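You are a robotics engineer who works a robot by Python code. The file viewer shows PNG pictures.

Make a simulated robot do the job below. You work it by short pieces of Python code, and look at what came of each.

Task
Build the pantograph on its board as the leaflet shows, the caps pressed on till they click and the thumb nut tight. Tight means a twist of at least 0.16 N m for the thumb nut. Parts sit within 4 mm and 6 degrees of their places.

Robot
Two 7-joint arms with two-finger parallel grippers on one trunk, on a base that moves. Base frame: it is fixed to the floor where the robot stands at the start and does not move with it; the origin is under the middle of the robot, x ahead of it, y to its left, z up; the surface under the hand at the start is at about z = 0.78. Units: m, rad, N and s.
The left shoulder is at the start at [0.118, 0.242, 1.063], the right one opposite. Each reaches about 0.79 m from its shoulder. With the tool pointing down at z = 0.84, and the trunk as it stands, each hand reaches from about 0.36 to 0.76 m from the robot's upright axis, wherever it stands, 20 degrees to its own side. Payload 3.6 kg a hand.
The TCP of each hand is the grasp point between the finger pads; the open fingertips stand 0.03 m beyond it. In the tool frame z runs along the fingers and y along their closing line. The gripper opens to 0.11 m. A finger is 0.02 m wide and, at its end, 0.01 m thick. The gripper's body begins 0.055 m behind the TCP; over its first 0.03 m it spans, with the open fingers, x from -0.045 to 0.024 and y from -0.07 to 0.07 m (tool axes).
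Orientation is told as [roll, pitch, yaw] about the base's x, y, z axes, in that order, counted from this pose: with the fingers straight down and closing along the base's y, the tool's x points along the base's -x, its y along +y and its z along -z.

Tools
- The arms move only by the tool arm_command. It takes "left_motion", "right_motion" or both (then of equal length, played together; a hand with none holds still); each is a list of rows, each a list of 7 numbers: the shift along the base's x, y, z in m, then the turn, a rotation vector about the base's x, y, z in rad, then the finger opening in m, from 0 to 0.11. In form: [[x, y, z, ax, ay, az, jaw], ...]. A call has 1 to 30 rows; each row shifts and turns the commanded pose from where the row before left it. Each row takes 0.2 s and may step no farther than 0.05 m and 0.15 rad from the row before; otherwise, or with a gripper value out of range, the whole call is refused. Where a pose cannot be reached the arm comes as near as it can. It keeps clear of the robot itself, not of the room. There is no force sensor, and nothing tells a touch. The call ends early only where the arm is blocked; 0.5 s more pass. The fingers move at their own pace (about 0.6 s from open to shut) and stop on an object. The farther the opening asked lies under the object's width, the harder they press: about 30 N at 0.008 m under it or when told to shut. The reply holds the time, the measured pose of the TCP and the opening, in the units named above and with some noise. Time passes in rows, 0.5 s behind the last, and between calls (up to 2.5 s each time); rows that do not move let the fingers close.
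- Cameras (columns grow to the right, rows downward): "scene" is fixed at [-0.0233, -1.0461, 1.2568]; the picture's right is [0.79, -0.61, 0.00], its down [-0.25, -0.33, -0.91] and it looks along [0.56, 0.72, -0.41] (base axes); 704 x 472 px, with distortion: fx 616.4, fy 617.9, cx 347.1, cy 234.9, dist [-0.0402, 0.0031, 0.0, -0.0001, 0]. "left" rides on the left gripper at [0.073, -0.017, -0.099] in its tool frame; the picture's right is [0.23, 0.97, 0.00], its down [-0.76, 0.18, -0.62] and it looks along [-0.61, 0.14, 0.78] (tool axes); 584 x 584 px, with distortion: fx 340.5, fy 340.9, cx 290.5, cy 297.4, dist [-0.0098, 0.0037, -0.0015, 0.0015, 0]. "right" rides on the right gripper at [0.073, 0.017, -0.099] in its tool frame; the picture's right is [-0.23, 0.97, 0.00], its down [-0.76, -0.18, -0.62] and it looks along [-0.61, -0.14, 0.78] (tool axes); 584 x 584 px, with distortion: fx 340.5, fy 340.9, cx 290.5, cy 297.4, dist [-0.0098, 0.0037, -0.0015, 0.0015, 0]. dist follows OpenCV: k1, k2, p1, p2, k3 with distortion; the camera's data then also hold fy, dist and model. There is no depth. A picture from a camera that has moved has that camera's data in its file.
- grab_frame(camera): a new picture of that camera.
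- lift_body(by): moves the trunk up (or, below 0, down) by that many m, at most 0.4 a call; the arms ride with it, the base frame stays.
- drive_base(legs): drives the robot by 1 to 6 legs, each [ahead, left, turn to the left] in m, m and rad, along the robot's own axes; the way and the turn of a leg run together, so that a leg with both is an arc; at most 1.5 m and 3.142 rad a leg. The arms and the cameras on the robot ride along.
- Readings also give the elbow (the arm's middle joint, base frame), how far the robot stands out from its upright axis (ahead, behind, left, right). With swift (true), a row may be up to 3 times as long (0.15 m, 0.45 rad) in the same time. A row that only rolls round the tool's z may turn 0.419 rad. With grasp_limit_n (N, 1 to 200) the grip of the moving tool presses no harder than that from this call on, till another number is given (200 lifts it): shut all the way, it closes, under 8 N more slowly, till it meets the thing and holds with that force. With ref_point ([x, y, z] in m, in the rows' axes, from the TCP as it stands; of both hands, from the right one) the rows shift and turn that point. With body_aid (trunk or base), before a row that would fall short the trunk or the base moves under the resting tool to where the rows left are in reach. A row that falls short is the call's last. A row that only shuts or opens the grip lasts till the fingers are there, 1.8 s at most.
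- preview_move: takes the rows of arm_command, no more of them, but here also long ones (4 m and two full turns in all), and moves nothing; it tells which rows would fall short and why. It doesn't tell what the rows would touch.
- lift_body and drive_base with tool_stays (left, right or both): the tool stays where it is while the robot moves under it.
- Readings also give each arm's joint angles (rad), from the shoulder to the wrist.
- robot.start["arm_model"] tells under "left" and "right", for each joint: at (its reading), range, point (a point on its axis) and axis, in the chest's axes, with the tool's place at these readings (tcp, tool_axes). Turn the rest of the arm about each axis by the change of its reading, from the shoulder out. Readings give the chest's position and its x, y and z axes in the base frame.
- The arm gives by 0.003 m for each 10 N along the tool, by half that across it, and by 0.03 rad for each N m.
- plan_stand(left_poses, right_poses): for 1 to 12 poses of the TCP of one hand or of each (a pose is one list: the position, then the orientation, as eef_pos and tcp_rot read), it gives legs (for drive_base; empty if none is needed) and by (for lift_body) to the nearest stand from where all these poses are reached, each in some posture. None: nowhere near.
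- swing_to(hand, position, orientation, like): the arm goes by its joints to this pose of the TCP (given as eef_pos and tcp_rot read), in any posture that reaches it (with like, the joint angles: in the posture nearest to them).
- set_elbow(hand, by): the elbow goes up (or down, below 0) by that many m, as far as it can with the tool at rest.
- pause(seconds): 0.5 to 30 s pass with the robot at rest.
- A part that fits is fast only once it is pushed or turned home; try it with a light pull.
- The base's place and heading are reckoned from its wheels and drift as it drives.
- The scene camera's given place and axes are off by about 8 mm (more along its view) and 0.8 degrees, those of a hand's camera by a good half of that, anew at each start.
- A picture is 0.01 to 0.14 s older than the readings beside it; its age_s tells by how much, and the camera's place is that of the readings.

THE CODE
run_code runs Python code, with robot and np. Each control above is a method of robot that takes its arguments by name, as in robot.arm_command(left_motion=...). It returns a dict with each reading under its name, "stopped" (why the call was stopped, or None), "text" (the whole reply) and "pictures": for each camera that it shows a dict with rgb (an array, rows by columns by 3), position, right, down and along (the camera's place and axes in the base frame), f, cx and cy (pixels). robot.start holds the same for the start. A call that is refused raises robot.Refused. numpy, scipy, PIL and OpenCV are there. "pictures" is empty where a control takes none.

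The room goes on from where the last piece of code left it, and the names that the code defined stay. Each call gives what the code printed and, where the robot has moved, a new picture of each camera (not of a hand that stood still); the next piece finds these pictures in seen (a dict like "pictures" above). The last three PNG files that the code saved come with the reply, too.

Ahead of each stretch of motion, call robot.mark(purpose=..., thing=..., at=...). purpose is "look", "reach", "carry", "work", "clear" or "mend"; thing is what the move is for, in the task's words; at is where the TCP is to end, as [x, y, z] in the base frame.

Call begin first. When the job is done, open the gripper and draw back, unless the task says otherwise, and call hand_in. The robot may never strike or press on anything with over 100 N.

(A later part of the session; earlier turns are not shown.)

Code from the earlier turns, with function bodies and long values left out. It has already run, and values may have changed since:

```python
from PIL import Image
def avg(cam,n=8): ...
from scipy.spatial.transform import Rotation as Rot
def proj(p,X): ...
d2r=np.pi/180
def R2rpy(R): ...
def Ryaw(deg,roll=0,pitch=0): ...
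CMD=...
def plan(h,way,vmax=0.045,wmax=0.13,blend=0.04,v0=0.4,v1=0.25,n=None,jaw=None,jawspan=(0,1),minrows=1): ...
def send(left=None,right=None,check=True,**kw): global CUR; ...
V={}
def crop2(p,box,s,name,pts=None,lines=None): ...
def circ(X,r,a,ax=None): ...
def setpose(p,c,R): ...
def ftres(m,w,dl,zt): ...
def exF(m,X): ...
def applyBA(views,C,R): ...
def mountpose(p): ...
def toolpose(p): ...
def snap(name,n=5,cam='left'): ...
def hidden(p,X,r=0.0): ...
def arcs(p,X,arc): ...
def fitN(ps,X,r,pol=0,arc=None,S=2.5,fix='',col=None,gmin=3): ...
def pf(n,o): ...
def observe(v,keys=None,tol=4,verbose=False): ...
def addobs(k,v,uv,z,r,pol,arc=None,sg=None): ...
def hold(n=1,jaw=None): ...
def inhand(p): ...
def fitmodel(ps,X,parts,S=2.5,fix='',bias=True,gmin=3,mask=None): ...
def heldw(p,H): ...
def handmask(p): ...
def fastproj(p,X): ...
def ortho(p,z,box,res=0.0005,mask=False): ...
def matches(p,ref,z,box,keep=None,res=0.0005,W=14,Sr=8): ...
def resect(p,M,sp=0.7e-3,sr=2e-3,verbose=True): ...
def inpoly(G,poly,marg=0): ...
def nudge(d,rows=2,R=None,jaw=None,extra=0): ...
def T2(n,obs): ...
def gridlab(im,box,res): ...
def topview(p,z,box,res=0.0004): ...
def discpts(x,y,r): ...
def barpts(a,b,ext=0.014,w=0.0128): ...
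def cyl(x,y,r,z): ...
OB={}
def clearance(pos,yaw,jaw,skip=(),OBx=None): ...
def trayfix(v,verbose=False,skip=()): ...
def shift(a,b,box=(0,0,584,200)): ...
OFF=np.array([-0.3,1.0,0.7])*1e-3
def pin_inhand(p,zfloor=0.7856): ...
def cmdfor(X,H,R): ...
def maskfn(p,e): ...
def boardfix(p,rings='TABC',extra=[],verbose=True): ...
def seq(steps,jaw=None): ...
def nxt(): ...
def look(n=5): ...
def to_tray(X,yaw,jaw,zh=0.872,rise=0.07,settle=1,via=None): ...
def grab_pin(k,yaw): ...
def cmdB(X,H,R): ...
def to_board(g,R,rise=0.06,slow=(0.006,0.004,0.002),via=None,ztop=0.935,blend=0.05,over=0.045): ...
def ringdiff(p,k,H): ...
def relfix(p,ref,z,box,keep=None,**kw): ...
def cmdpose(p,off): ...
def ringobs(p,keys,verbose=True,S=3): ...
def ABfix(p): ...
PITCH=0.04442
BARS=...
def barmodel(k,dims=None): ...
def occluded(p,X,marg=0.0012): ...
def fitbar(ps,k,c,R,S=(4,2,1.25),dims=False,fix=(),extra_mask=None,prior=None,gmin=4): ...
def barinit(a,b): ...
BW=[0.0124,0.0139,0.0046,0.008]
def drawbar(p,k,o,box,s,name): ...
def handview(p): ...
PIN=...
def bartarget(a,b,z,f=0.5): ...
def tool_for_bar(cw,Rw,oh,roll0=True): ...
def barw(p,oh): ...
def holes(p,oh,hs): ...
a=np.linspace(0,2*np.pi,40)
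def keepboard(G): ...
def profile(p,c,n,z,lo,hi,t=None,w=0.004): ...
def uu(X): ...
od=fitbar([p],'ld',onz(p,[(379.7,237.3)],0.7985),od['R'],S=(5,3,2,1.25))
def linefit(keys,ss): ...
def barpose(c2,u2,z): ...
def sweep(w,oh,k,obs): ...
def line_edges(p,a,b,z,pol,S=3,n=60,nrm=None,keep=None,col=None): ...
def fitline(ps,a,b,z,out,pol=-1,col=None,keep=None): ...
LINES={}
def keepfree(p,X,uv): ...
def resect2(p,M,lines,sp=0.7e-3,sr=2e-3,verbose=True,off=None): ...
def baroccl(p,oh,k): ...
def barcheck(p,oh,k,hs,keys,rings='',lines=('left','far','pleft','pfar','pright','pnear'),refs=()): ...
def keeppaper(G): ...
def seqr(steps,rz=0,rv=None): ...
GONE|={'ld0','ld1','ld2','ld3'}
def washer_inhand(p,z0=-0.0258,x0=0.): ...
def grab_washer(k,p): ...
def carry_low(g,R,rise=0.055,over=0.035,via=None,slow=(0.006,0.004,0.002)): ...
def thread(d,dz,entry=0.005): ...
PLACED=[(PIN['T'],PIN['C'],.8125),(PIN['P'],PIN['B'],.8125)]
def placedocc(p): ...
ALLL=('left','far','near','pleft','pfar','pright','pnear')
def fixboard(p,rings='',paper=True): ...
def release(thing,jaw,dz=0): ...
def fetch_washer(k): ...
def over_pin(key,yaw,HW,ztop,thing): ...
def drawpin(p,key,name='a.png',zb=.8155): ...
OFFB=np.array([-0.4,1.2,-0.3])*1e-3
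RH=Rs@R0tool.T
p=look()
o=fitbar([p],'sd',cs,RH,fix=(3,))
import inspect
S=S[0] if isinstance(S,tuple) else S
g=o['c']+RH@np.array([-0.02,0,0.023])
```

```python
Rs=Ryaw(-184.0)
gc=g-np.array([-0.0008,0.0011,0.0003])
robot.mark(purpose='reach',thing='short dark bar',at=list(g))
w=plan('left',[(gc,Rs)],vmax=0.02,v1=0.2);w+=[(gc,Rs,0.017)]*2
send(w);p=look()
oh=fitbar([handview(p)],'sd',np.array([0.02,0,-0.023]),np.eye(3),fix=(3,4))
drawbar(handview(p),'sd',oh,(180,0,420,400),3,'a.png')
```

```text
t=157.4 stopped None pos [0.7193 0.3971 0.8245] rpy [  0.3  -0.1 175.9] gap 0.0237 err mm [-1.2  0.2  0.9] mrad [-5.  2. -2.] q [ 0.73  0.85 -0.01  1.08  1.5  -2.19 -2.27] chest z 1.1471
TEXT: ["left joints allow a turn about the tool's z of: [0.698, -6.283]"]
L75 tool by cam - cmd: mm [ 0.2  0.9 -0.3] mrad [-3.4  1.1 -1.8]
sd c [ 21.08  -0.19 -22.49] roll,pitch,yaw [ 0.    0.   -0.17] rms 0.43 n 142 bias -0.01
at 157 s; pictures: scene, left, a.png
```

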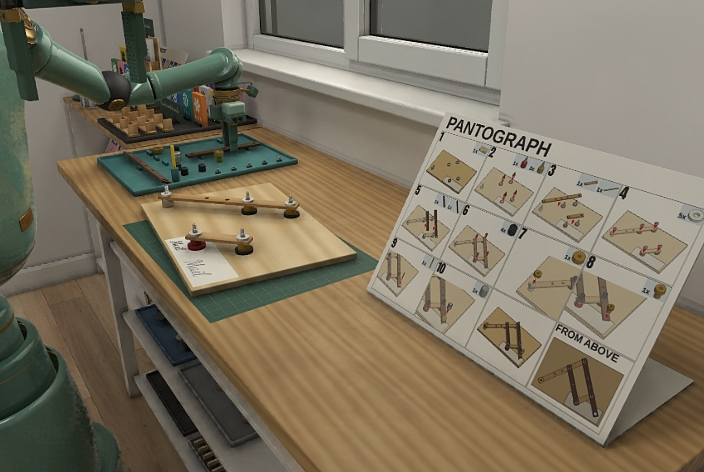

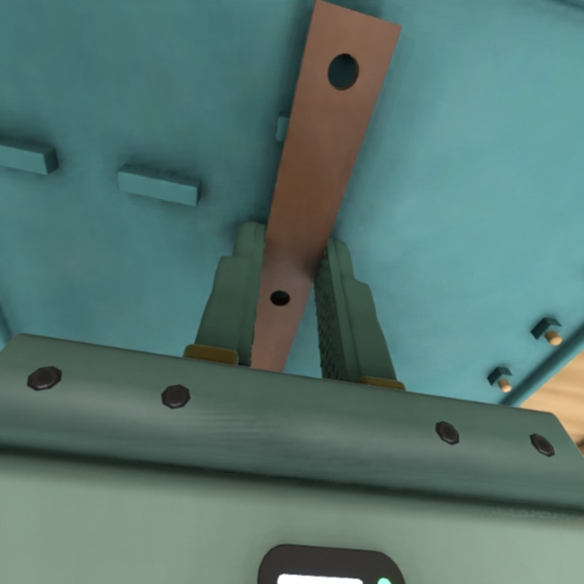

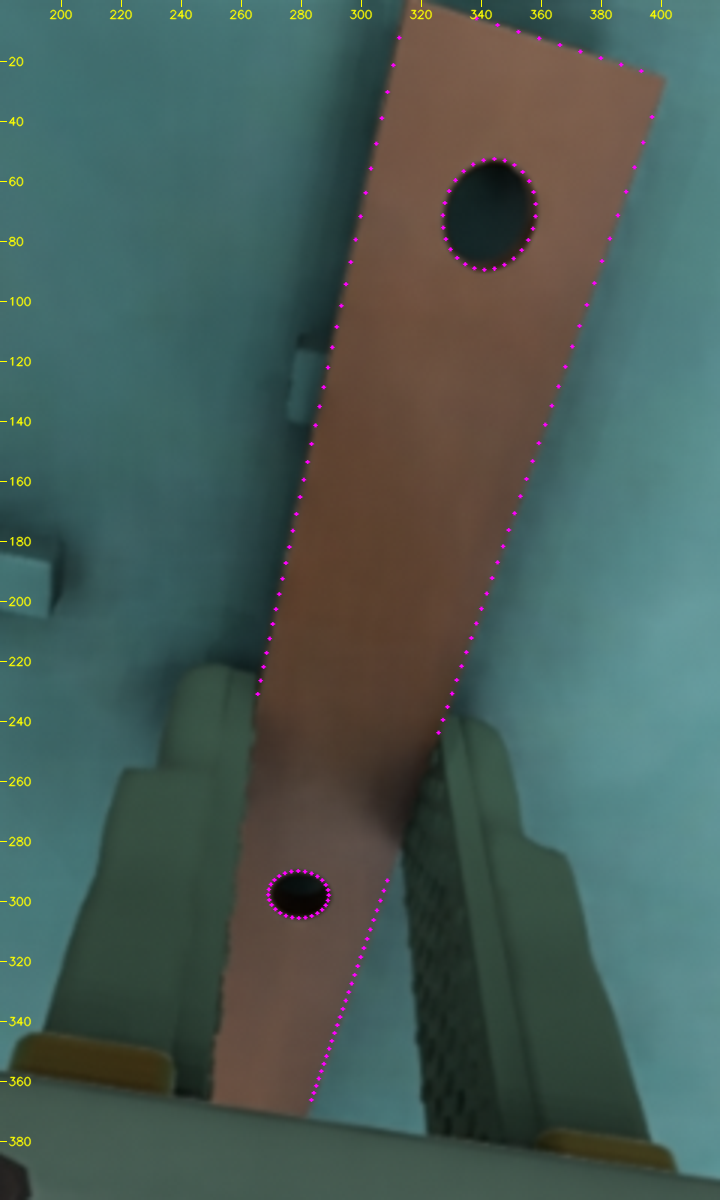

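```python
GONE|={'sd','sda','sdb'}
cw,Rw=bartarget(PIN['A'],PIN['T'],0.8470)
print(cw,Rot.from_matrix(Rw).as_euler('xyz')/d2r, np.linalg.norm(np.array(PIN['A'])-PIN['T']),4*PITCH)
tp,Rt=tool_for_bar(cw,Rw,oh);gc=tp-np.array([-0.0005,0.0013,0.0002]);print(gc,R2rpy(Rt)/d2r)
c,R,j=CMD['left']
w=carry_low(gc,Rt,rise=0.075,over=0.03,via=(0.64,0.16,0.925))
obs={k:(*PIN[k],0.005,0.838) for k in 'PABTC'};obs['pencil']=(0.5056,0.2703,0.01,0.872)
print(len(w),sweep(w,oh,'sd',obs))
robot.mark(purpose='carry',thing='short dark bar',at=list(tp-[0,0,0.0215]))
send(w);p=look()
oh2=fitbar([handview(p)],'sd',oh['c'],oh['R'],fix=(3,4))
```

```text
[ 0.4526 -0.0612  0.847 ] [   0.        0.     -151.3277] 0.17757443509694754 0.17768
[ 0.4717 -0.0525  0.8693] [   0.        0.     -151.1542]
20 (np.float64(0.0027999999999999137), 'A', 18)
t=162.3 stopped None pos [ 0.4704 -0.0517  0.8695] rpy [  -0.1   -0.1 -151.1] gap 0.0237 err mm [-1.3  0.8  0.2] mrad [0. 1. 0.] q [ 1.2   0.35 -1.11  1.68  1.93 -2.33 -0.11] chest z 1.1473
TEXT: ["left joints allow a turn about the tool's z of: [3.142, -3.316]"]
L76 tool by cam - cmd: mm [-1.   0.9 -0.2] mrad [ 0.7  0.3 -1. ]
sd c [ 21.13   0.09 -22.73] roll,pitch,yaw [ 0.    0.   -0.18] rms 0.20 n 43 bias -0.01
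at 162 s; pictures: scene, left
```

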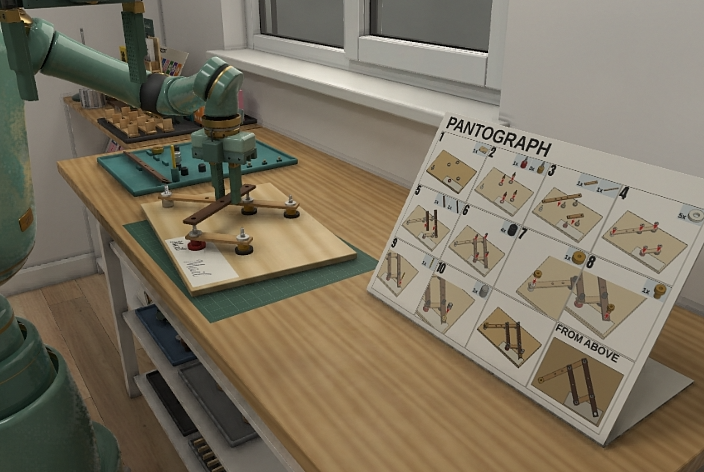

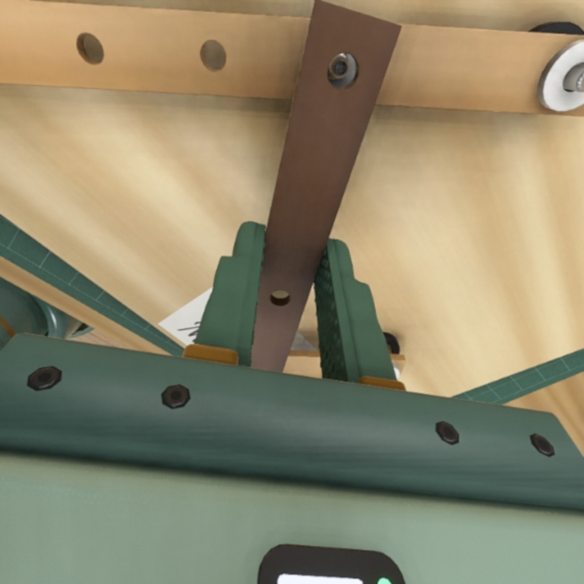

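```python
print(LINES.keys(),ALLL)
x,H_=barcheck(p,oh,'sd',(-2,2),'AT')
crop2(p,(300,30,390,110),10,'a.png',lines=[proj(p,circ([*PIN['A'],z],r_,a)) for z,r_ in((.835,.002),(.8255,.004))]+[proj(p,circ(H_[0],0.0045,a))])
S,_=avg('scene',6)
crop2(S,(175,175,270,250),10,'s1.png')
```

```text
dict_keys(['left', 'far', 'pleft', 'pfar', 'pright', 'pnear', 'near']) ('left', 'far', 'near', 'pleft', 'pfar', 'pright', 'pnear')
pts 0 med 0.00 [('pleft', 35, 0.0, 0.03), ('pnear', 4, -0.01, 0.03)] | tool-cmd [-0.94  1.28 -0.13] [ 0.7  1.2 -1.1] sd [0.62 0.42 0.6  1.81 1.72 1.78]
hole z [0.8466 0.8467] pin-hole mm [[0.39, 0.05], [0.57, -0.08]] move [0.47 0.01 1.13]
at 162 s; pictures: a.png, s1.png
```

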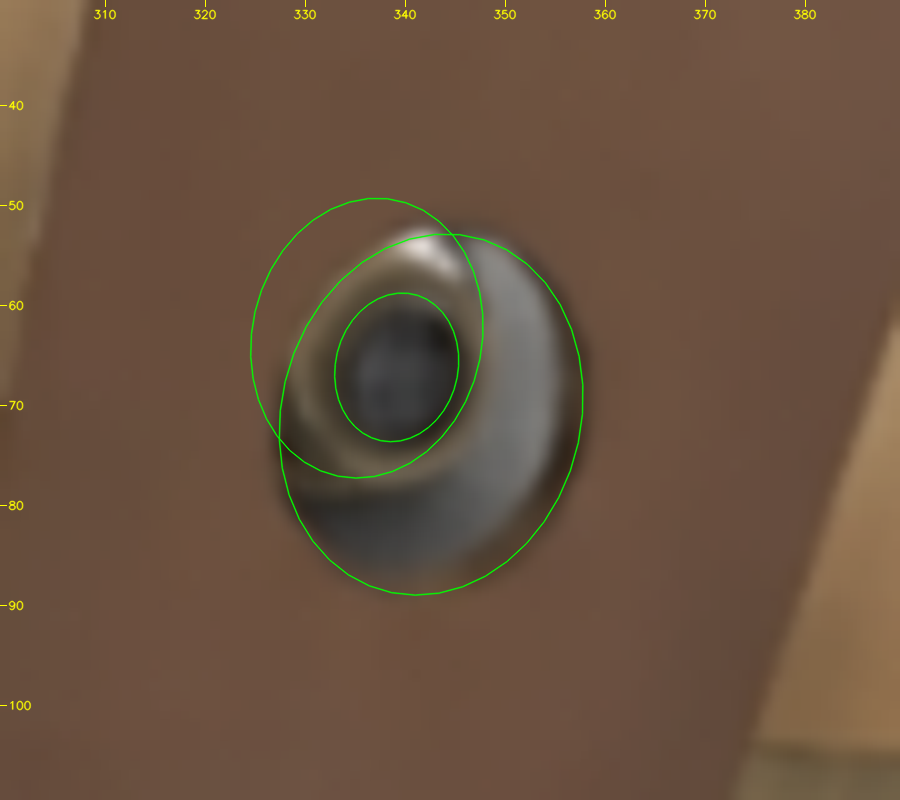

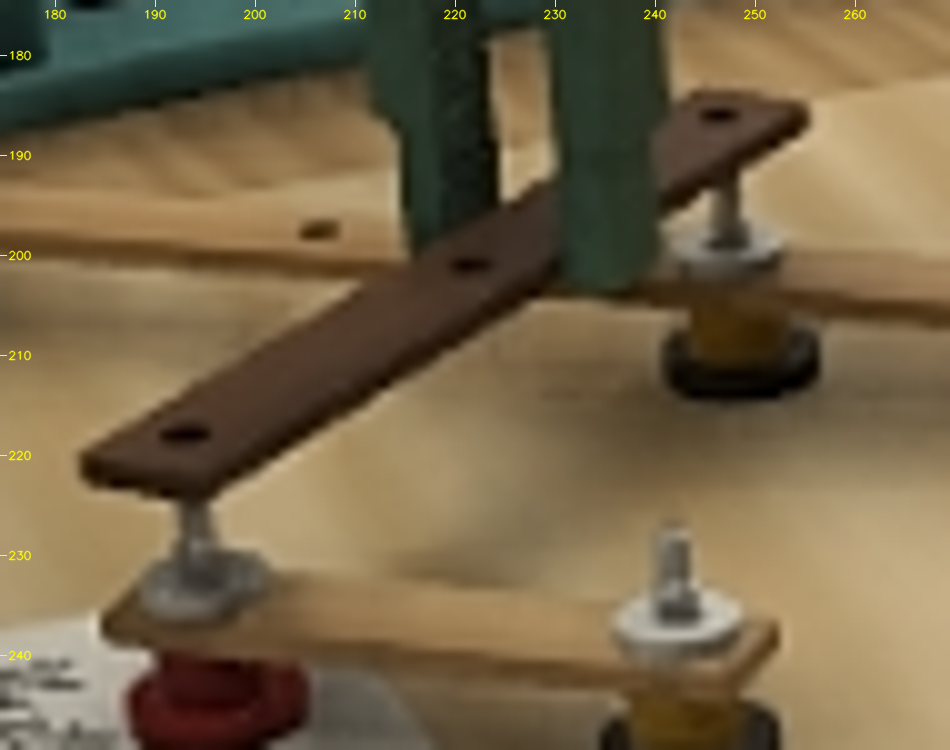

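```python
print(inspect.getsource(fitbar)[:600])
for v in('L75','L76'):
    oo=fitbar([handview(V[v])],'sd',oh['c'],oh['R'],fix=(3,))
drawbar(handview(p),'sd',oh,(230,220,340,385),6,'a.png')
# scene: dark blob centroids
def blob(S,u,v,ru=4,rv=2.5):
    im=S['f32'].mean(2);U,Vv=np.meshgrid(np.arange(int(u-ru),int(u+ru)+2),np.arange(int(v-rv),int(v+rv)+2));z=im[Vv,U];m=((U-u)/ru)**2+((Vv-v)/rv)**2<1
    bg=np.percentile(z[m],70);w_=np.clip(bg-z,0,None)*m;w_=np.clip(w_-0.15*w_.max(),0,None);return np.array([(w_*U).sum(),(w_*Vv).sum()])/w_.sum()
for nm,X,uv in(('A',H_[0],(246.3,186)),('mid',H_.mean(0),(221.3,201)),('T',H_[1],(192.9,217.8))):
    b=blob(S,*uv);print(nm,b,b-proj(S,X[None])[0])
u=(np.array(PIN['B'])-PIN['P']);u/=np.linalg.norm(u)
for hh,uv in((2,(206.3,197.5)),):
    b=blob(S,*uv);print('ll',b,b-proj(S,np.r_[np.array(PIN['P'])+u*PITCH*hh,.8155][None])[0])
```

```text
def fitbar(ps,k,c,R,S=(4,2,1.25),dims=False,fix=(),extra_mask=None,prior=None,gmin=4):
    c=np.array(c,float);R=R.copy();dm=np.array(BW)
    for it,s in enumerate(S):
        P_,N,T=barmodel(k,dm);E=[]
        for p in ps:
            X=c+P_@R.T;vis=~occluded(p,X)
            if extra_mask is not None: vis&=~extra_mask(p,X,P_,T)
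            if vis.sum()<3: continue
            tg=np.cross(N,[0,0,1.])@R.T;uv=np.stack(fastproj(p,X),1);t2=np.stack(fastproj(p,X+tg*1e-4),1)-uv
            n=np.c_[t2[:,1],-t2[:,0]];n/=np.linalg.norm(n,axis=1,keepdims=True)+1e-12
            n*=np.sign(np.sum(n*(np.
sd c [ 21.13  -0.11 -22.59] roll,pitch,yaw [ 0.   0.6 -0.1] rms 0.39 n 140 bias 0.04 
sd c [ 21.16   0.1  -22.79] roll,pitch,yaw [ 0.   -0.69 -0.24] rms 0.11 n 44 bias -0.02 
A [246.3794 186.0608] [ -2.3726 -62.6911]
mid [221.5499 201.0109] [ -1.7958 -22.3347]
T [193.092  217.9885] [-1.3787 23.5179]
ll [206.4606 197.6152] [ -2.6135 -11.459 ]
at 162 s; pictures: a.png
```

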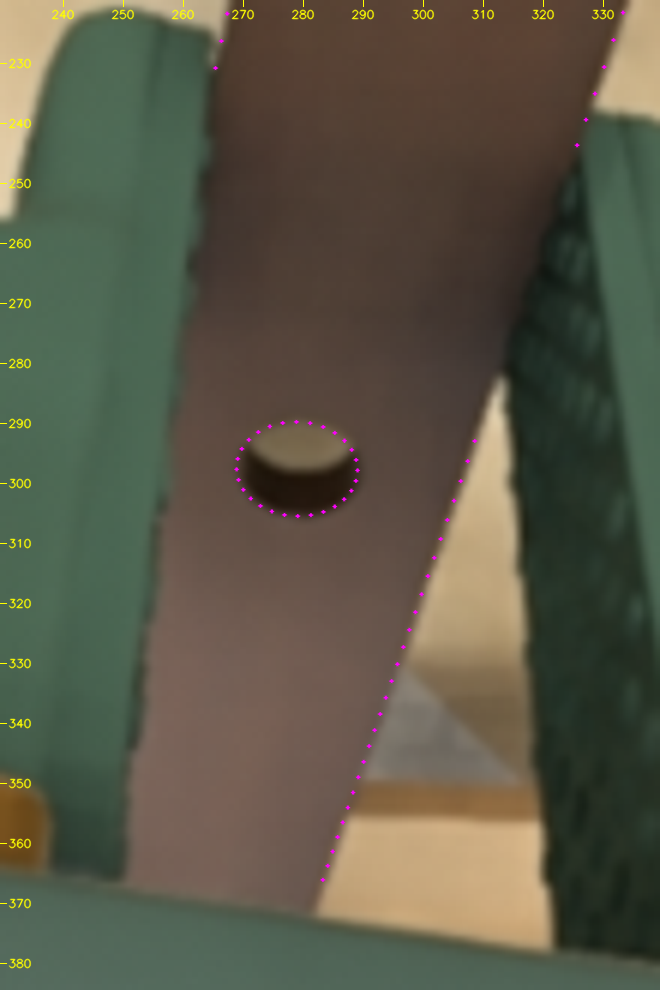

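```python
for nm,X,uv in(('A',H_[0],(246.3,186)),('mid',H_.mean(0),(221.3,201)),('T',H_[1],(192.9,217.8))):
    b=blob(S,*uv);print(nm,b,b-proj(S,X))
b=blob(S,206.3,197.5);print('ll2',b-proj(S,np.r_[np.array(PIN['P'])+u*PITCH*2,.8155]))
L=[proj(S,circ([*PIN[k],z],r_,a))+off for k,off in(('T',[-1.6,0.9]),('C',[-1.35,0.9]),('A',[-2.3,0.9])) for z,r_ in((.797,.016),(.8195,.012),(.835,.003))]
crop2(S,(175,175,270,260),10,'s1.png',lines=L)
```

```text
A [246.3794 186.0608] [-2.3726  1.9047]
mid [221.5499 201.0109] [-1.7958  2.0563]
T [193.092  217.9885] [-1.3787  2.1913]
ll2 [-2.6135  2.219 ]
at 162 s; pictures: s1.png
```

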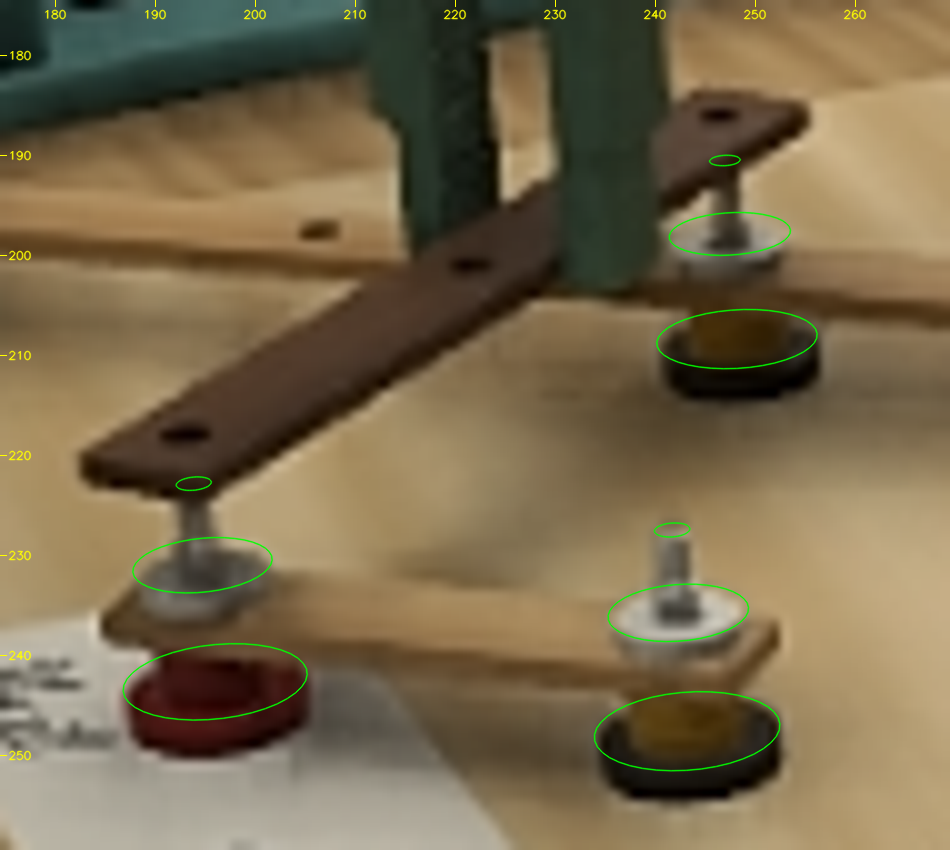

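```python
send(seqr([[0.0004,0.0,-0.003],[0,0,-0.003],[0,0,-0.003],[0,0,-0.003],[0,0,0]],rz=0.001));p=look()
x,H_=barcheck(p,oh,'sd',(-2,2),'AT')
crop2(p,(300,30,390,110),10,'a.png',lines=[proj(p,circ([*PIN['A'],z],r_,a)) for z,r_ in((.835,.002),)]+[proj(p,circ(H_[0],0.0045,a))])
S,_=avg('scene',6)
crop2(S,(175,175,270,260),10,'s1.png')
```

```text
t=163.4 stopped None pos [ 0.4711 -0.0519  0.8585] rpy [  -0.1   -0.2 -151.1] gap 0.0237 err mm [-1.   0.6  1.2] mrad [-1.  3. -1.] q [ 1.16  0.34 -1.08  1.66  1.89 -2.34 -0.14] chest z 1.1469
TEXT: ["left joints allow a turn about the tool's z of: [2.967, -3.316]"]
L77 tool by cam - cmd: mm [-0.4  1.1 -0.3] mrad [ 0.4  3.1 -2.2]
pts 0 med 0.00 [('pleft', 34, -0.01, 0.05), ('pnear', 5, 0.02, 0.04)] | tool-cmd [-1.18  1.29  0.25] [ 0.2  4.8 -2.7] sd [0.72 0.42 0.69 1.84 2.   1.8 ]
hole z [0.8348 0.8355] pin-hole mm [[0.29, 0.08], [0.53, -0.14]] move [0.39 0.   1.71]
at 163 s; pictures: scene, left, a.png, s1.png
```

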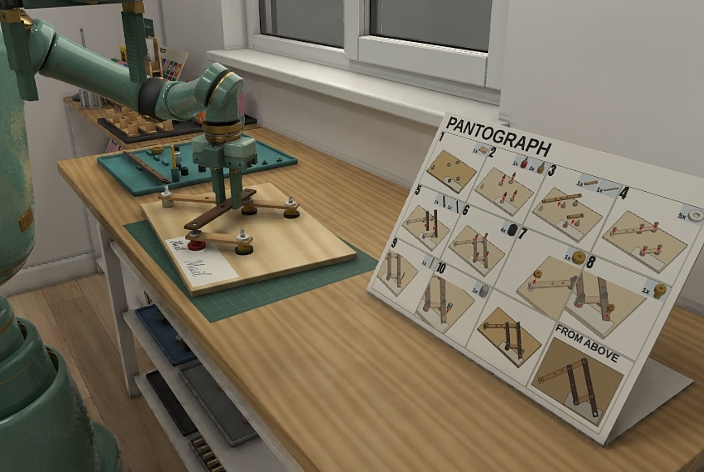

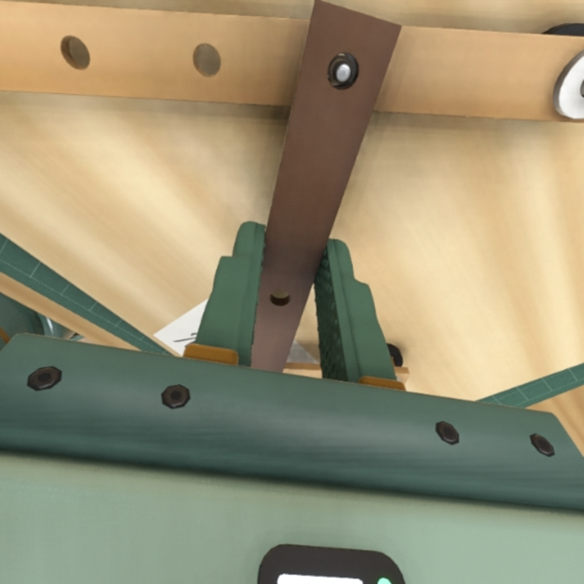

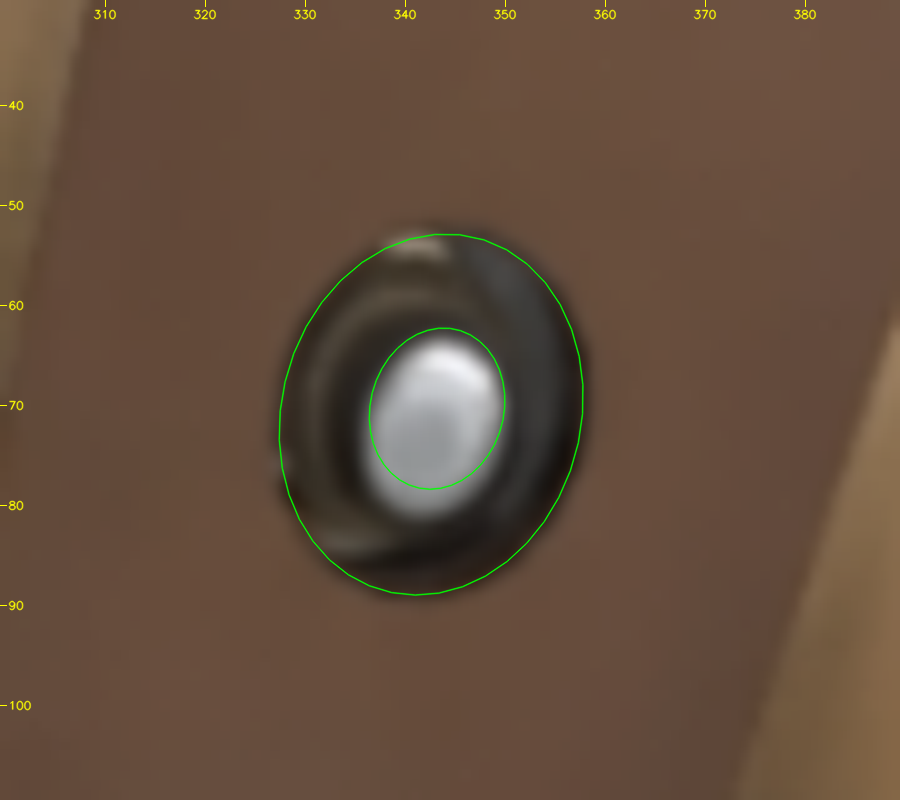

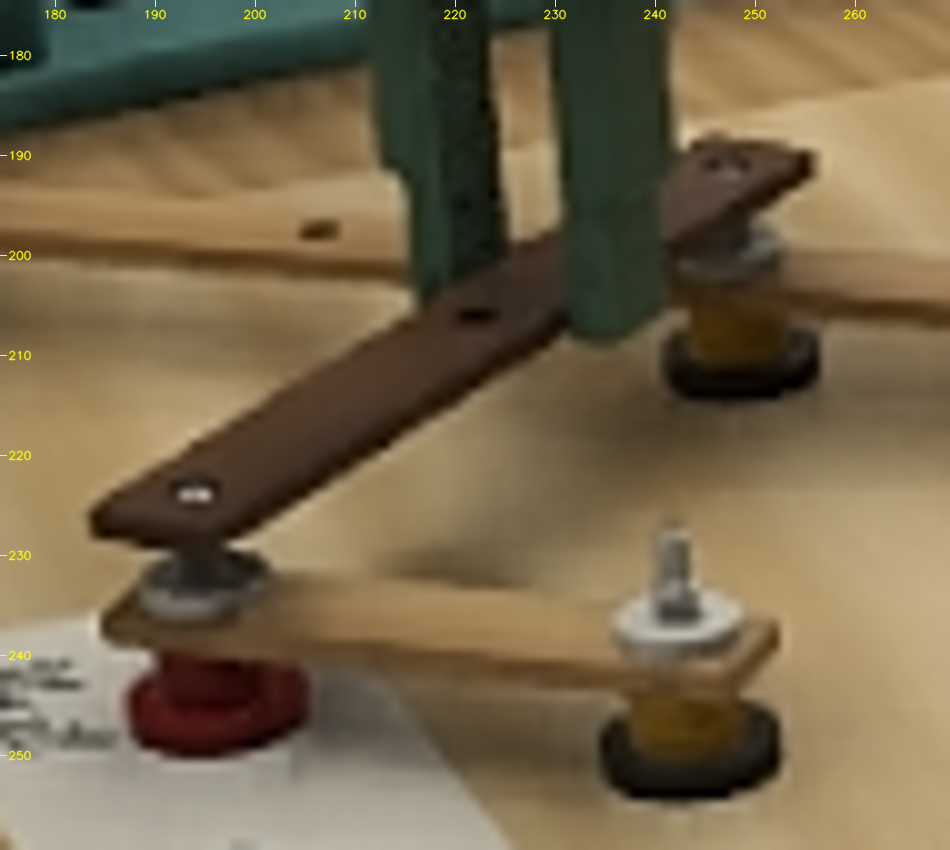

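```python
send(seq([[0.0001,0.0,-0.003],[0,0,-0.002],[0,0,-0.002],[0,0,-0.0022],[0,0,0]]));p=look()
x,H_=barcheck(p,oh,'sd',(-2,2),'AT')
oo=fitbar([handview(p)],'sd',oh['c'],oh['R'],fix=(3,4))
crop2(p,(300,30,390,110),10,'a.png',lines=[proj(p,circ([*PIN['A'],z],r_,a)) for z,r_ in((.835,.002),)]+[proj(p,circ(H_[0],0.0045,a))])
S,_=avg('scene',6)
crop2(S,(175,175,270,260),10,'s1.png')
```

```text
t=164.5 stopped None pos [ 0.4711 -0.0517  0.8502] rpy [  -0.1   -0.1 -151.1] gap 0.0237 err mm [-1.1  0.8  2.1] mrad [ 0.  1. -1.] q [ 1.14  0.34 -1.08  1.66  1.85 -2.32 -0.16] chest z 1.147
TEXT: ["left joints allow a turn about the tool's z of: [2.967, -3.316]"]
L78 tool by cam - cmd: mm [-1.1  1.3  1. ] mrad [ 1.8  2.2 -2.7]
pts 0 med 0.00 [('pleft', 32, -0.01, 0.06)] | tool-cmd [-0.6   0.99 -0.09] [ 1.5  2.4 -2.2] sd [0.69 0.48 0.66 1.88 1.95 1.87]
hole z [0.8254 0.8257] pin-hole mm [[-0.44, 0.33], [-0.24, 0.19]] move [-0.35  0.28  1.23]
sd c [ 21.09   0.02 -22.63] roll,pitch,yaw [ 0.   0.  -0.2] rms 0.13 n 36 bias 0.00
at 165 s; pictures: scene, left, a.png, s1.png
```

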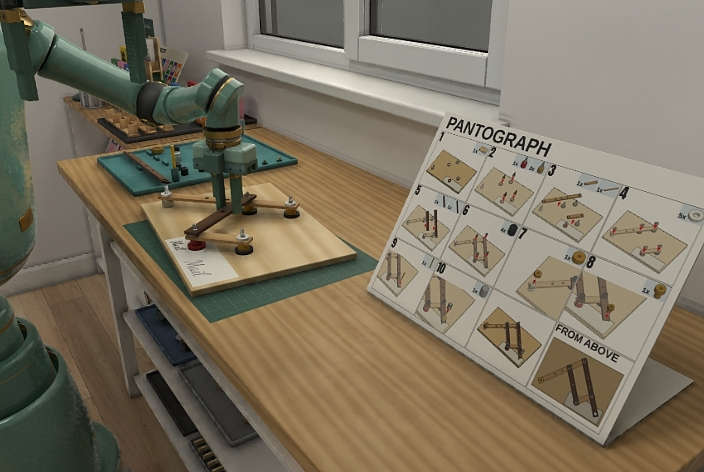

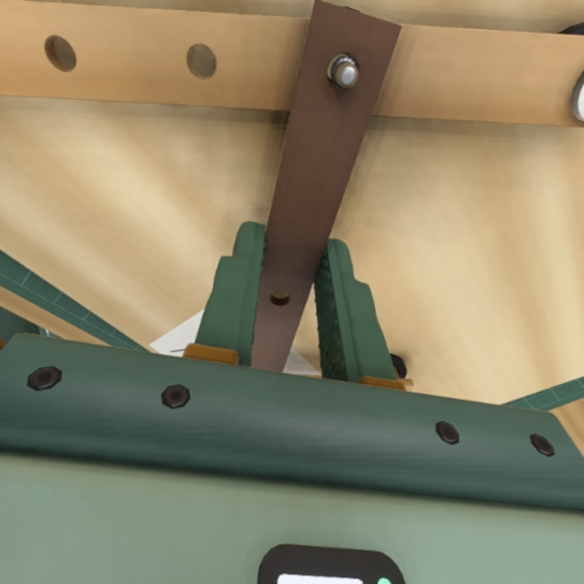

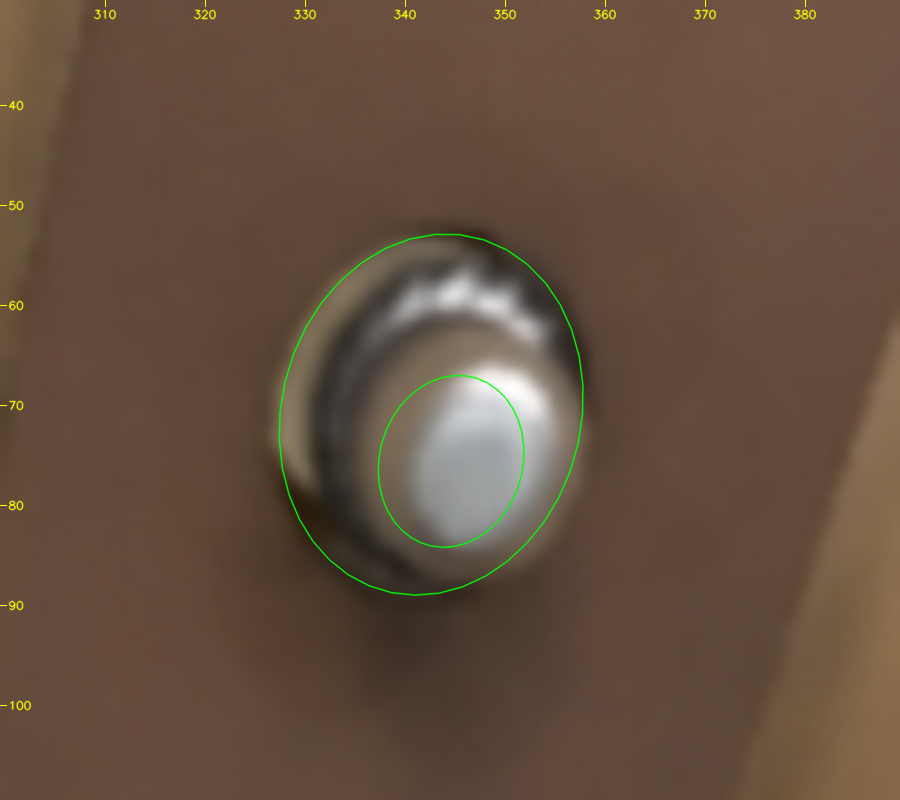

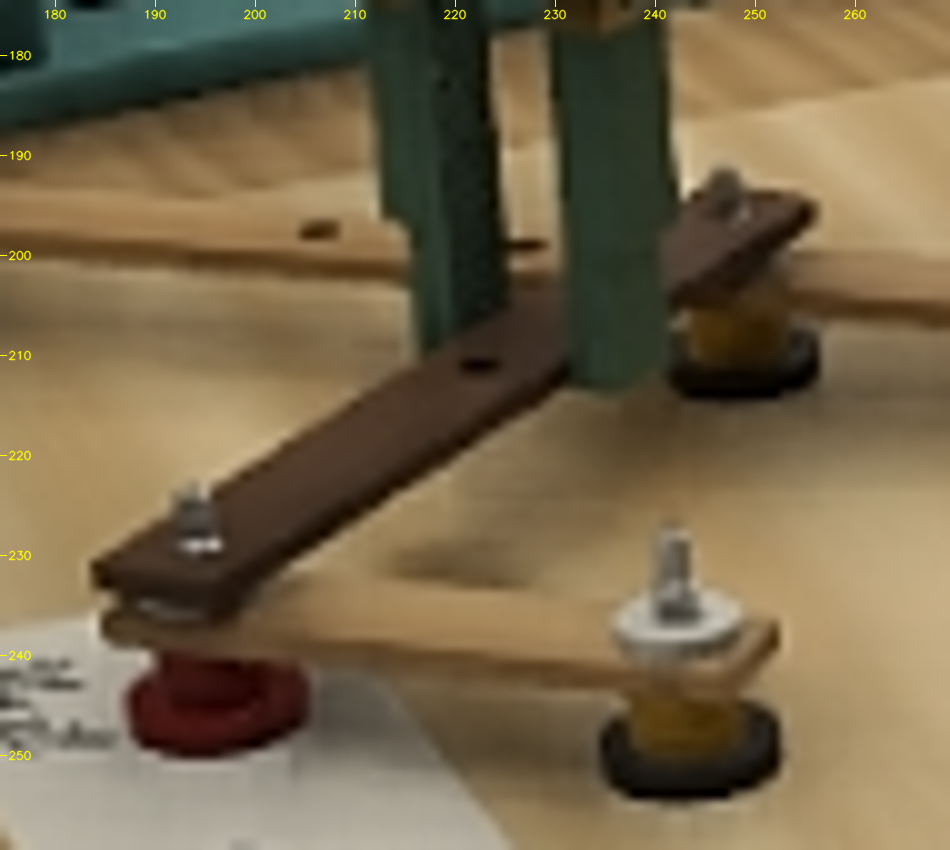

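```python
p=release('short dark bar',0.040)
PLACED.append((np.array(PIN['A']),np.array(PIN['T']),0.8225))
print(od['c'],Rot.from_matrix(od['R']).as_euler('xyz')/d2r)
for k,v in V.items():
    if 'cmd' in v and v['cmd'][0][1]>0.2 and k.startswith('L') and k[1:].isdigit() and int(k[1:])>35: print(k,np.round(v['cmd'][0],3),np.round(R2rpy(v['cmd'][1])/d2r,0),round(v['cmd'][2],3))
print({k:(np.round(v.min(0),4).tolist(),np.round(v.max(0),4).tolist()) for k,v in OB.items() if k not in GONE})
S,_=avg('scene',6)
crop2(S,(95,135,215,205),9,'s1.png')
```

```text
t=165.1 stopped None pos [ 0.4713 -0.0521  0.8497] rpy [  -0.1   -0.1 -151.1] gap 0.04 err mm [-0.9  0.4  1.6] mrad [ 0.  1. -1.] q [ 1.14  0.34 -1.08  1.65  1.85 -2.32 -0.16] chest z 1.147
TEXT: ["left joints allow a turn about the tool's z of: [2.967, -3.316]"]
L79 tool by cam - cmd: mm [-0.8  0.9  0.7] mrad [ 2.1  2.7 -2.7]
[0.4813 0.4005 0.7981] [32.2769 -0.3715 86.1122]
L38 [0.433 0.401 0.844] [  0.   0. -94.] 0.014
L39 [0.444 0.4   0.819] [  0.   0. -94.] 0.014
L40 [0.445 0.4   0.824] [  0.   0. -94.] 0.014
L41 [0.446 0.386 0.824] [  0.   0. -94.] 0.014
L42 [0.439 0.386 0.816] [  0.   0. -94.] 0.029
L43 [0.438 0.386 0.815] [  0.   0. -94.] 0.016
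L49 [0.607 0.256 0.849] [  0.   0. -94.] 0.031
L50 [0.606 0.256 0.822] [  0.   0. -94.] 0.017
L54 [0.649 0.253 0.849] [  0.   0. -94.] 0.031
L55 [0.649 0.253 0.821] [  0.   0. -94.] 0.017
L59 [0.691 0.25  0.849] [  0.   0. -94.] 0.031
L60 [0.69  0.25  0.822] [  0.   0. -94.] 0.017
L64 [0.732 0.247 0.849] [  0.   0. -94.] 0.031
L65 [0.733 0.247 0.821] [  0.   0. -94.] 0.017
L69 [0.774 0.244 0.849] [  0.   0. -94.] 0.031
L70 [0.774 0.244 0.821] [  0.   0. -94.] 0.017
L74 [0.72  0.397 0.863] [  0.   0. 176.] 0.038
L75 [0.72  0.397 0.824] [  0.   0. 176.] 0.017
{'cap1': ([0.5329, 0.2956, 0.804], [0.5513, 0.314, 0.804]), 'cap2': ([0.5776, 0.2922, 0.804], [0.596, 0.3106, 0.804]), 'cap3': ([0.5361, 0.3405, 0.804], [0.5545, 0.3589, 0.804]), 'cap4': ([0.5991, 0.4896, 0.804], [0.6175, 0.508, 0.804]), 'weight': ([0.565, 0.4117, 0.808], [0.588, 0.4347, 0.808]), 'nut': ([0.5419, 0.5006, 0.802], [0.5755, 0.5342, 0.802]), 'sleeve': ([0.6432, 0.3298, 0.8135], [0.6676, 0.3542, 0.8135]), 'pencil': ([0.4966, 0.2613, 0.82], [0.5146, 0.2793, 0.87]), 'ld': ([0.4426, 0.2534, 0.7923], [0.4915, 0.549, 0.808]), 'rest0': ([0.5335, 0.3946, 0.7945], [0.5424, 0.425, 0.7945]), 'rest1': ([0.5325, 0.4496, 0.7945], [0.5414, 0.48, 0.7945]), 'rest2': ([0.5365, 0.5056, 0.7945], [0.5454, 0.536, 0.7945]), 'rest3': ([0.7395, 0.4916, 0.7945], [0.7484, 0.522, 0.7945]), 'rest4': ([0.7355, 0.4366, 0.7945], [0.7444, 0.467, 0.7945]), 'rest5': ([0.6265, 0.3886, 0.7945], [0.6354, 0.419, 0.7945]), 'rim': ([0.3997, 0.2223, 0.798], [0.8267, 0.5578, 0.798])}
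at 165 s; pictures: scene, left, s1.png
```

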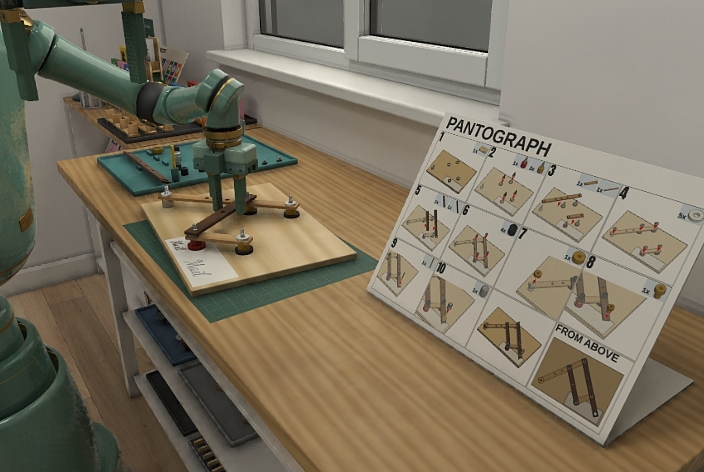

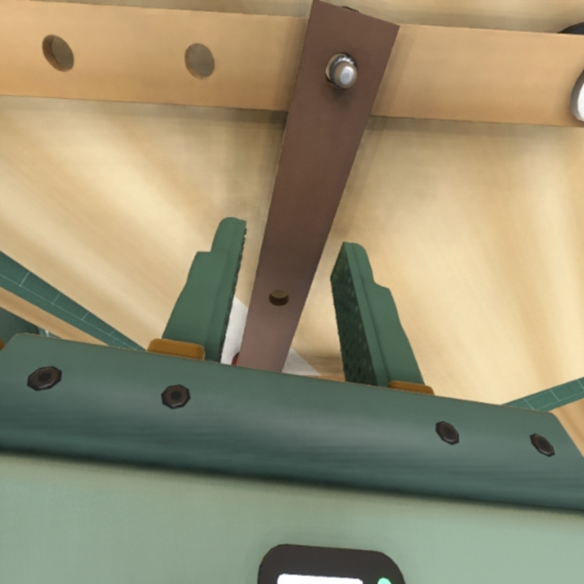

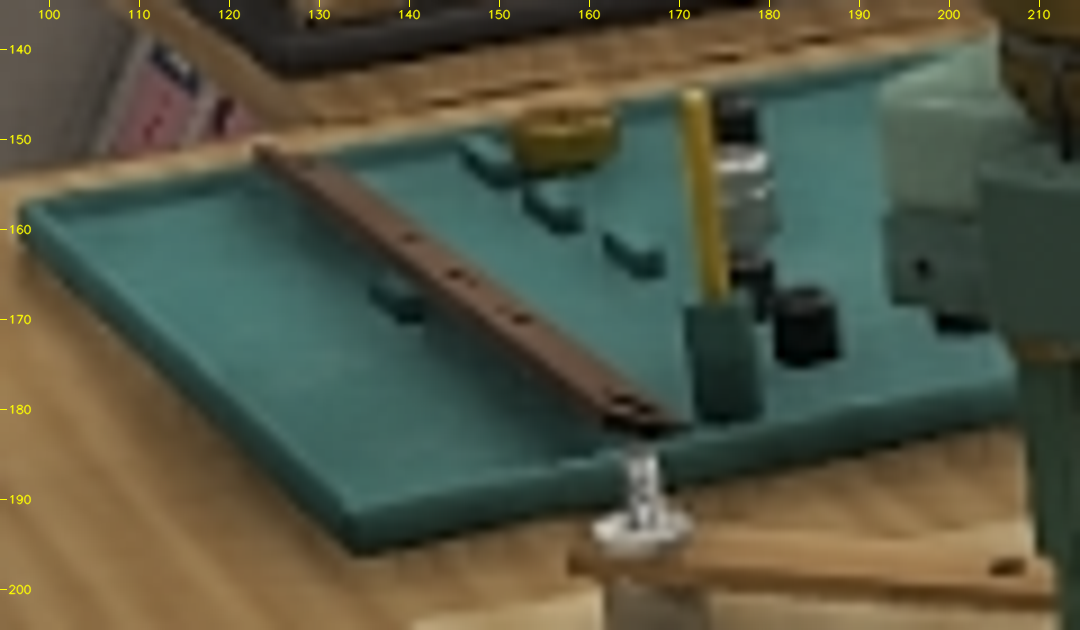

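```python
print(BARS,BW)
L=3*PITCH+BW[1]
for s in(-1,1):
    for t in(-1,1):
        for z in(0,-0.006):
            print(s,t,z,od['c']+od['R']@[s*L,t*0.0125,z])
R_=OB['rim'];print(R_[R_[:,1]>0.52][::4][:20]);print(R_[(R_[:,1]<0.27)][::4][:20])
im=np.hstack([V[k]['rgb'] for k in('L41','L43')]);Image.fromarray(im).resize((1752,876),Image.BICUBIC).save('a.png')
print([ (k,np.round(v['cmd'][0],3).tolist()) for k,v in V.items() if 'cmd' in v and k in('L44','L45','L46','L47','L48')])
```

```text
{'sl': {'h': [-1, 1], 'n': 1}, 'sd': {'h': [-2, 0, 2], 'n': 2}, 'll': {'h': [-3, -1, 0, 1, 3], 'n': 3}, 'ld': {'h': [-3, -1, 0, 1, 3], 'n': 3, 'big': -3}} [0.0124, 0.0139, 0.0046, 0.008]
-1 -1 0 [0.4819 0.2531 0.7905]
-1 -1 -0.006 [0.4787 0.2533 0.7854]
-1 1 0 [0.4608 0.2544 0.8038]
-1 1 -0.006 [0.4576 0.2546 0.7987]
1 -1 0 [0.5019 0.5467 0.7924]
1 -1 -0.006 [0.4987 0.5469 0.7873]
1 1 0 [0.4808 0.548  0.8057]
1 1 -0.006 [0.4776 0.5483 0.8006]
[[0.8261 0.5205 0.798 ]
 [0.8265 0.5267 0.798 ]
 [0.8247 0.5299 0.798 ]
 [0.8165 0.5305 0.798 ]
 [0.8083 0.5311 0.798 ]
 [0.8002 0.5316 0.798 ]
 [0.792  0.5322 0.798 ]
 [0.7839 0.5328 0.798 ]
 [0.7757 0.5333 0.798 ]
 [0.7675 0.5339 0.798 ]
 [0.7594 0.5344 0.798 ]
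 [0.7512 0.535  0.798 ]
 [0.7431 0.5356 0.798 ]
 [0.7349 0.5361 0.798 ]
 [0.7267 0.5367 0.798 ]
 [0.7186 0.5373 0.798 ]
 [0.7104 0.5378 0.798 ]
 [0.7022 0.5384 0.798 ]
 [0.6941 0.5389 0.798 ]
 [0.6859 0.5395 0.798 ]]
[[0.3997 0.2503 0.798 ]
 [0.4079 0.2497 0.798 ]
 [0.416  0.2492 0.798 ]
 [0.4242 0.2486 0.798 ]
 [0.4323 0.248  0.798 ]
 [0.4405 0.2475 0.798 ]
 [0.4487 0.2469 0.798 ]
 [0.4568 0.2464 0.798 ]
 [0.465  0.2458 0.798 ]
 [0.4731 0.2452 0.798 ]
 [0.4813 0.2447 0.798 ]
 [0.4895 0.2441 0.798 ]
 [0.4976 0.2435 0.798 ]
 [0.5058 0.243  0.798 ]
 [0.514  0.2424 0.798 ]
 [0.5221 0.2419 0.798 ]
 [0.5303 0.2413 0.798 ]
 [0.5384 0.2407 0.798 ]
 [0.5466 0.2402 0.798 ]
 [0.5548 0.2396 0.798 ]]
[('L44', [0.512, 0.003, 0.877]), ('L45', [0.512, 0.003, 0.871]), ('L46', [0.513, 0.003, 0.856]), ('L47', [0.513, 0.003, 0.839]), ('L48', [0.513, 0.003, 0.839])]
at 165 s; pictures: a.png
```

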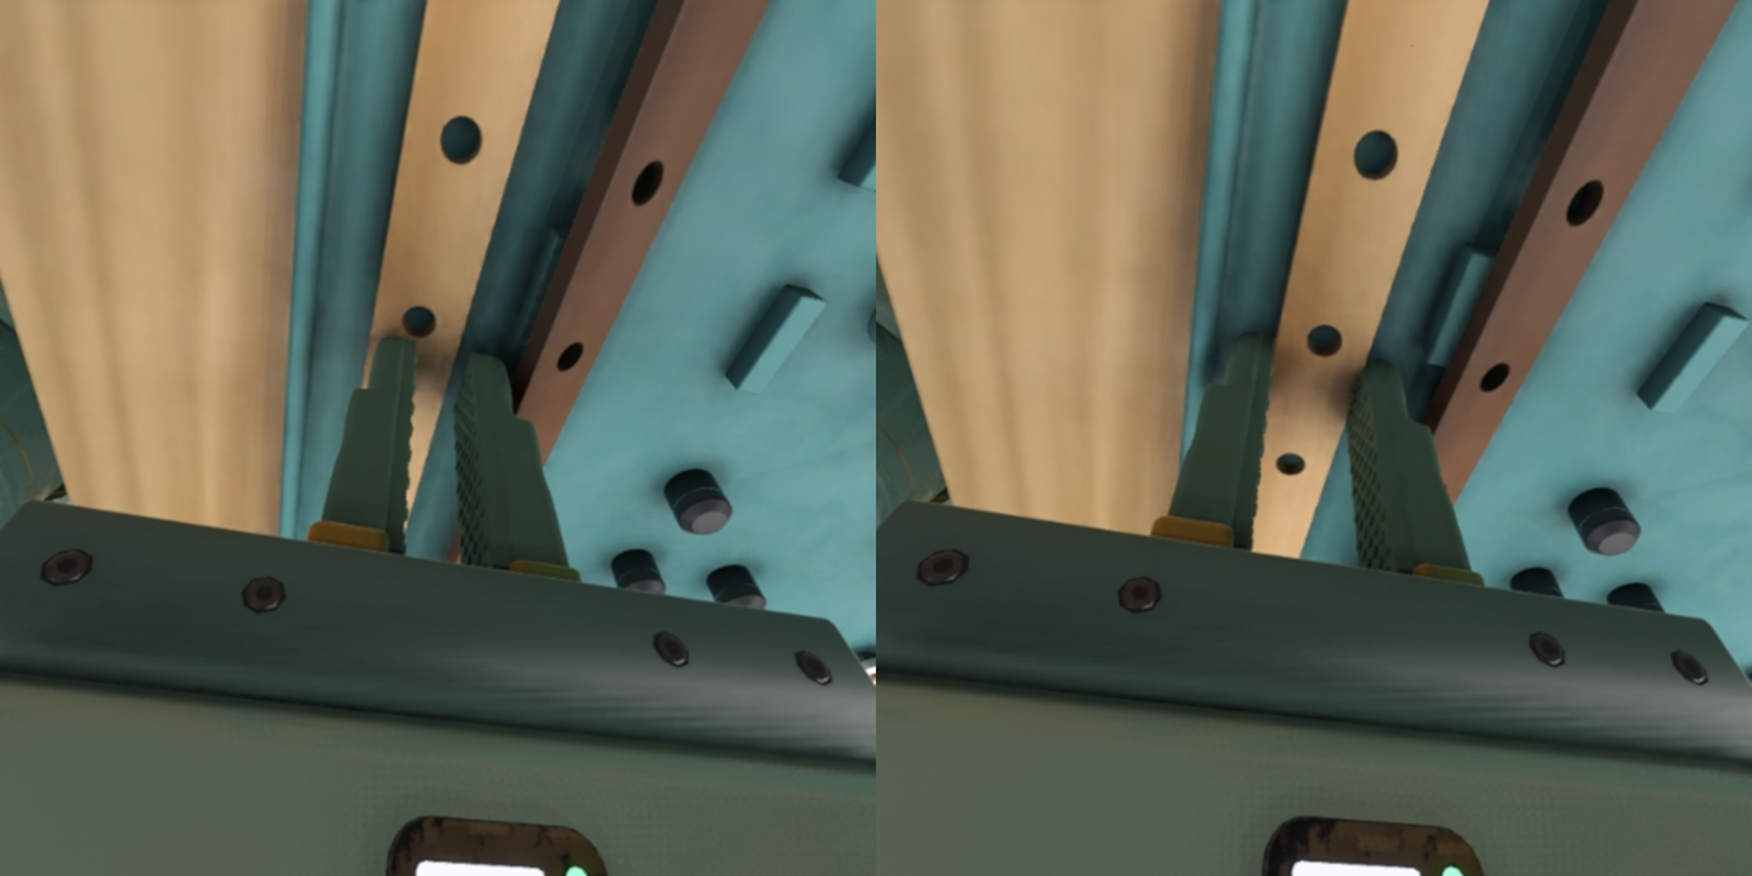

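```python
c,R,j=CMD['left'];Rl=Ryaw(-93.9)
g=np.array([0.4835,0.4035,0.848])-OFF
robot.mark(purpose='reach',thing='long dark bar',at=[0.487,0.386,0.816])
way=[(c+[0,0,0.085],R),(np.array([0.485,0.18,0.945]),Ryaw(-118)),(g+[0,0,0.092],Rl),(g,Rl)]
w=plan('left',way,blend=0.05,jaw=0.046,jawspan=(0.3,0.7));w+=[w[-1]]
print(len(w),min((clearance(x_[0],R2rpy(x_[1])[2]/d2r,x_[2]) for x_ in w),key=lambda t:t[0]))
send(w);p=look()
cmdpose(p,OFF)
od2=fitbar([p],'ld',od['c'],od['R'])
drawbar(p,'ld',od2,(160,0,440,390),3,'a.png')
```

```text
16 (np.float64(16.5), 'ld')
t=168.9 stopped None pos [0.4821 0.4053 0.8485] rpy [ -0.1  -0.1 -94. ] gap 0.0449 err mm [-1.7  2.8  1.2] mrad [-2.  2. -2.] q [ 1.05  1.89 -1.43  2.22  1.74 -1.2  -0.39] chest z 1.1462
TEXT: ["left joints allow a turn about the tool's z of: [2.618, -3.316]"]
L80 tool by cam - cmd: mm [-0.9  2.2  0.5] mrad [-2.4  0.9 -3.8]
ld c [481.33 400.54 798.08] roll,pitch,yaw [32.28 -0.37 86.11] rms 0.00 n 0 bias 0.00
at 169 s; pictures: scene, left, a.png
```

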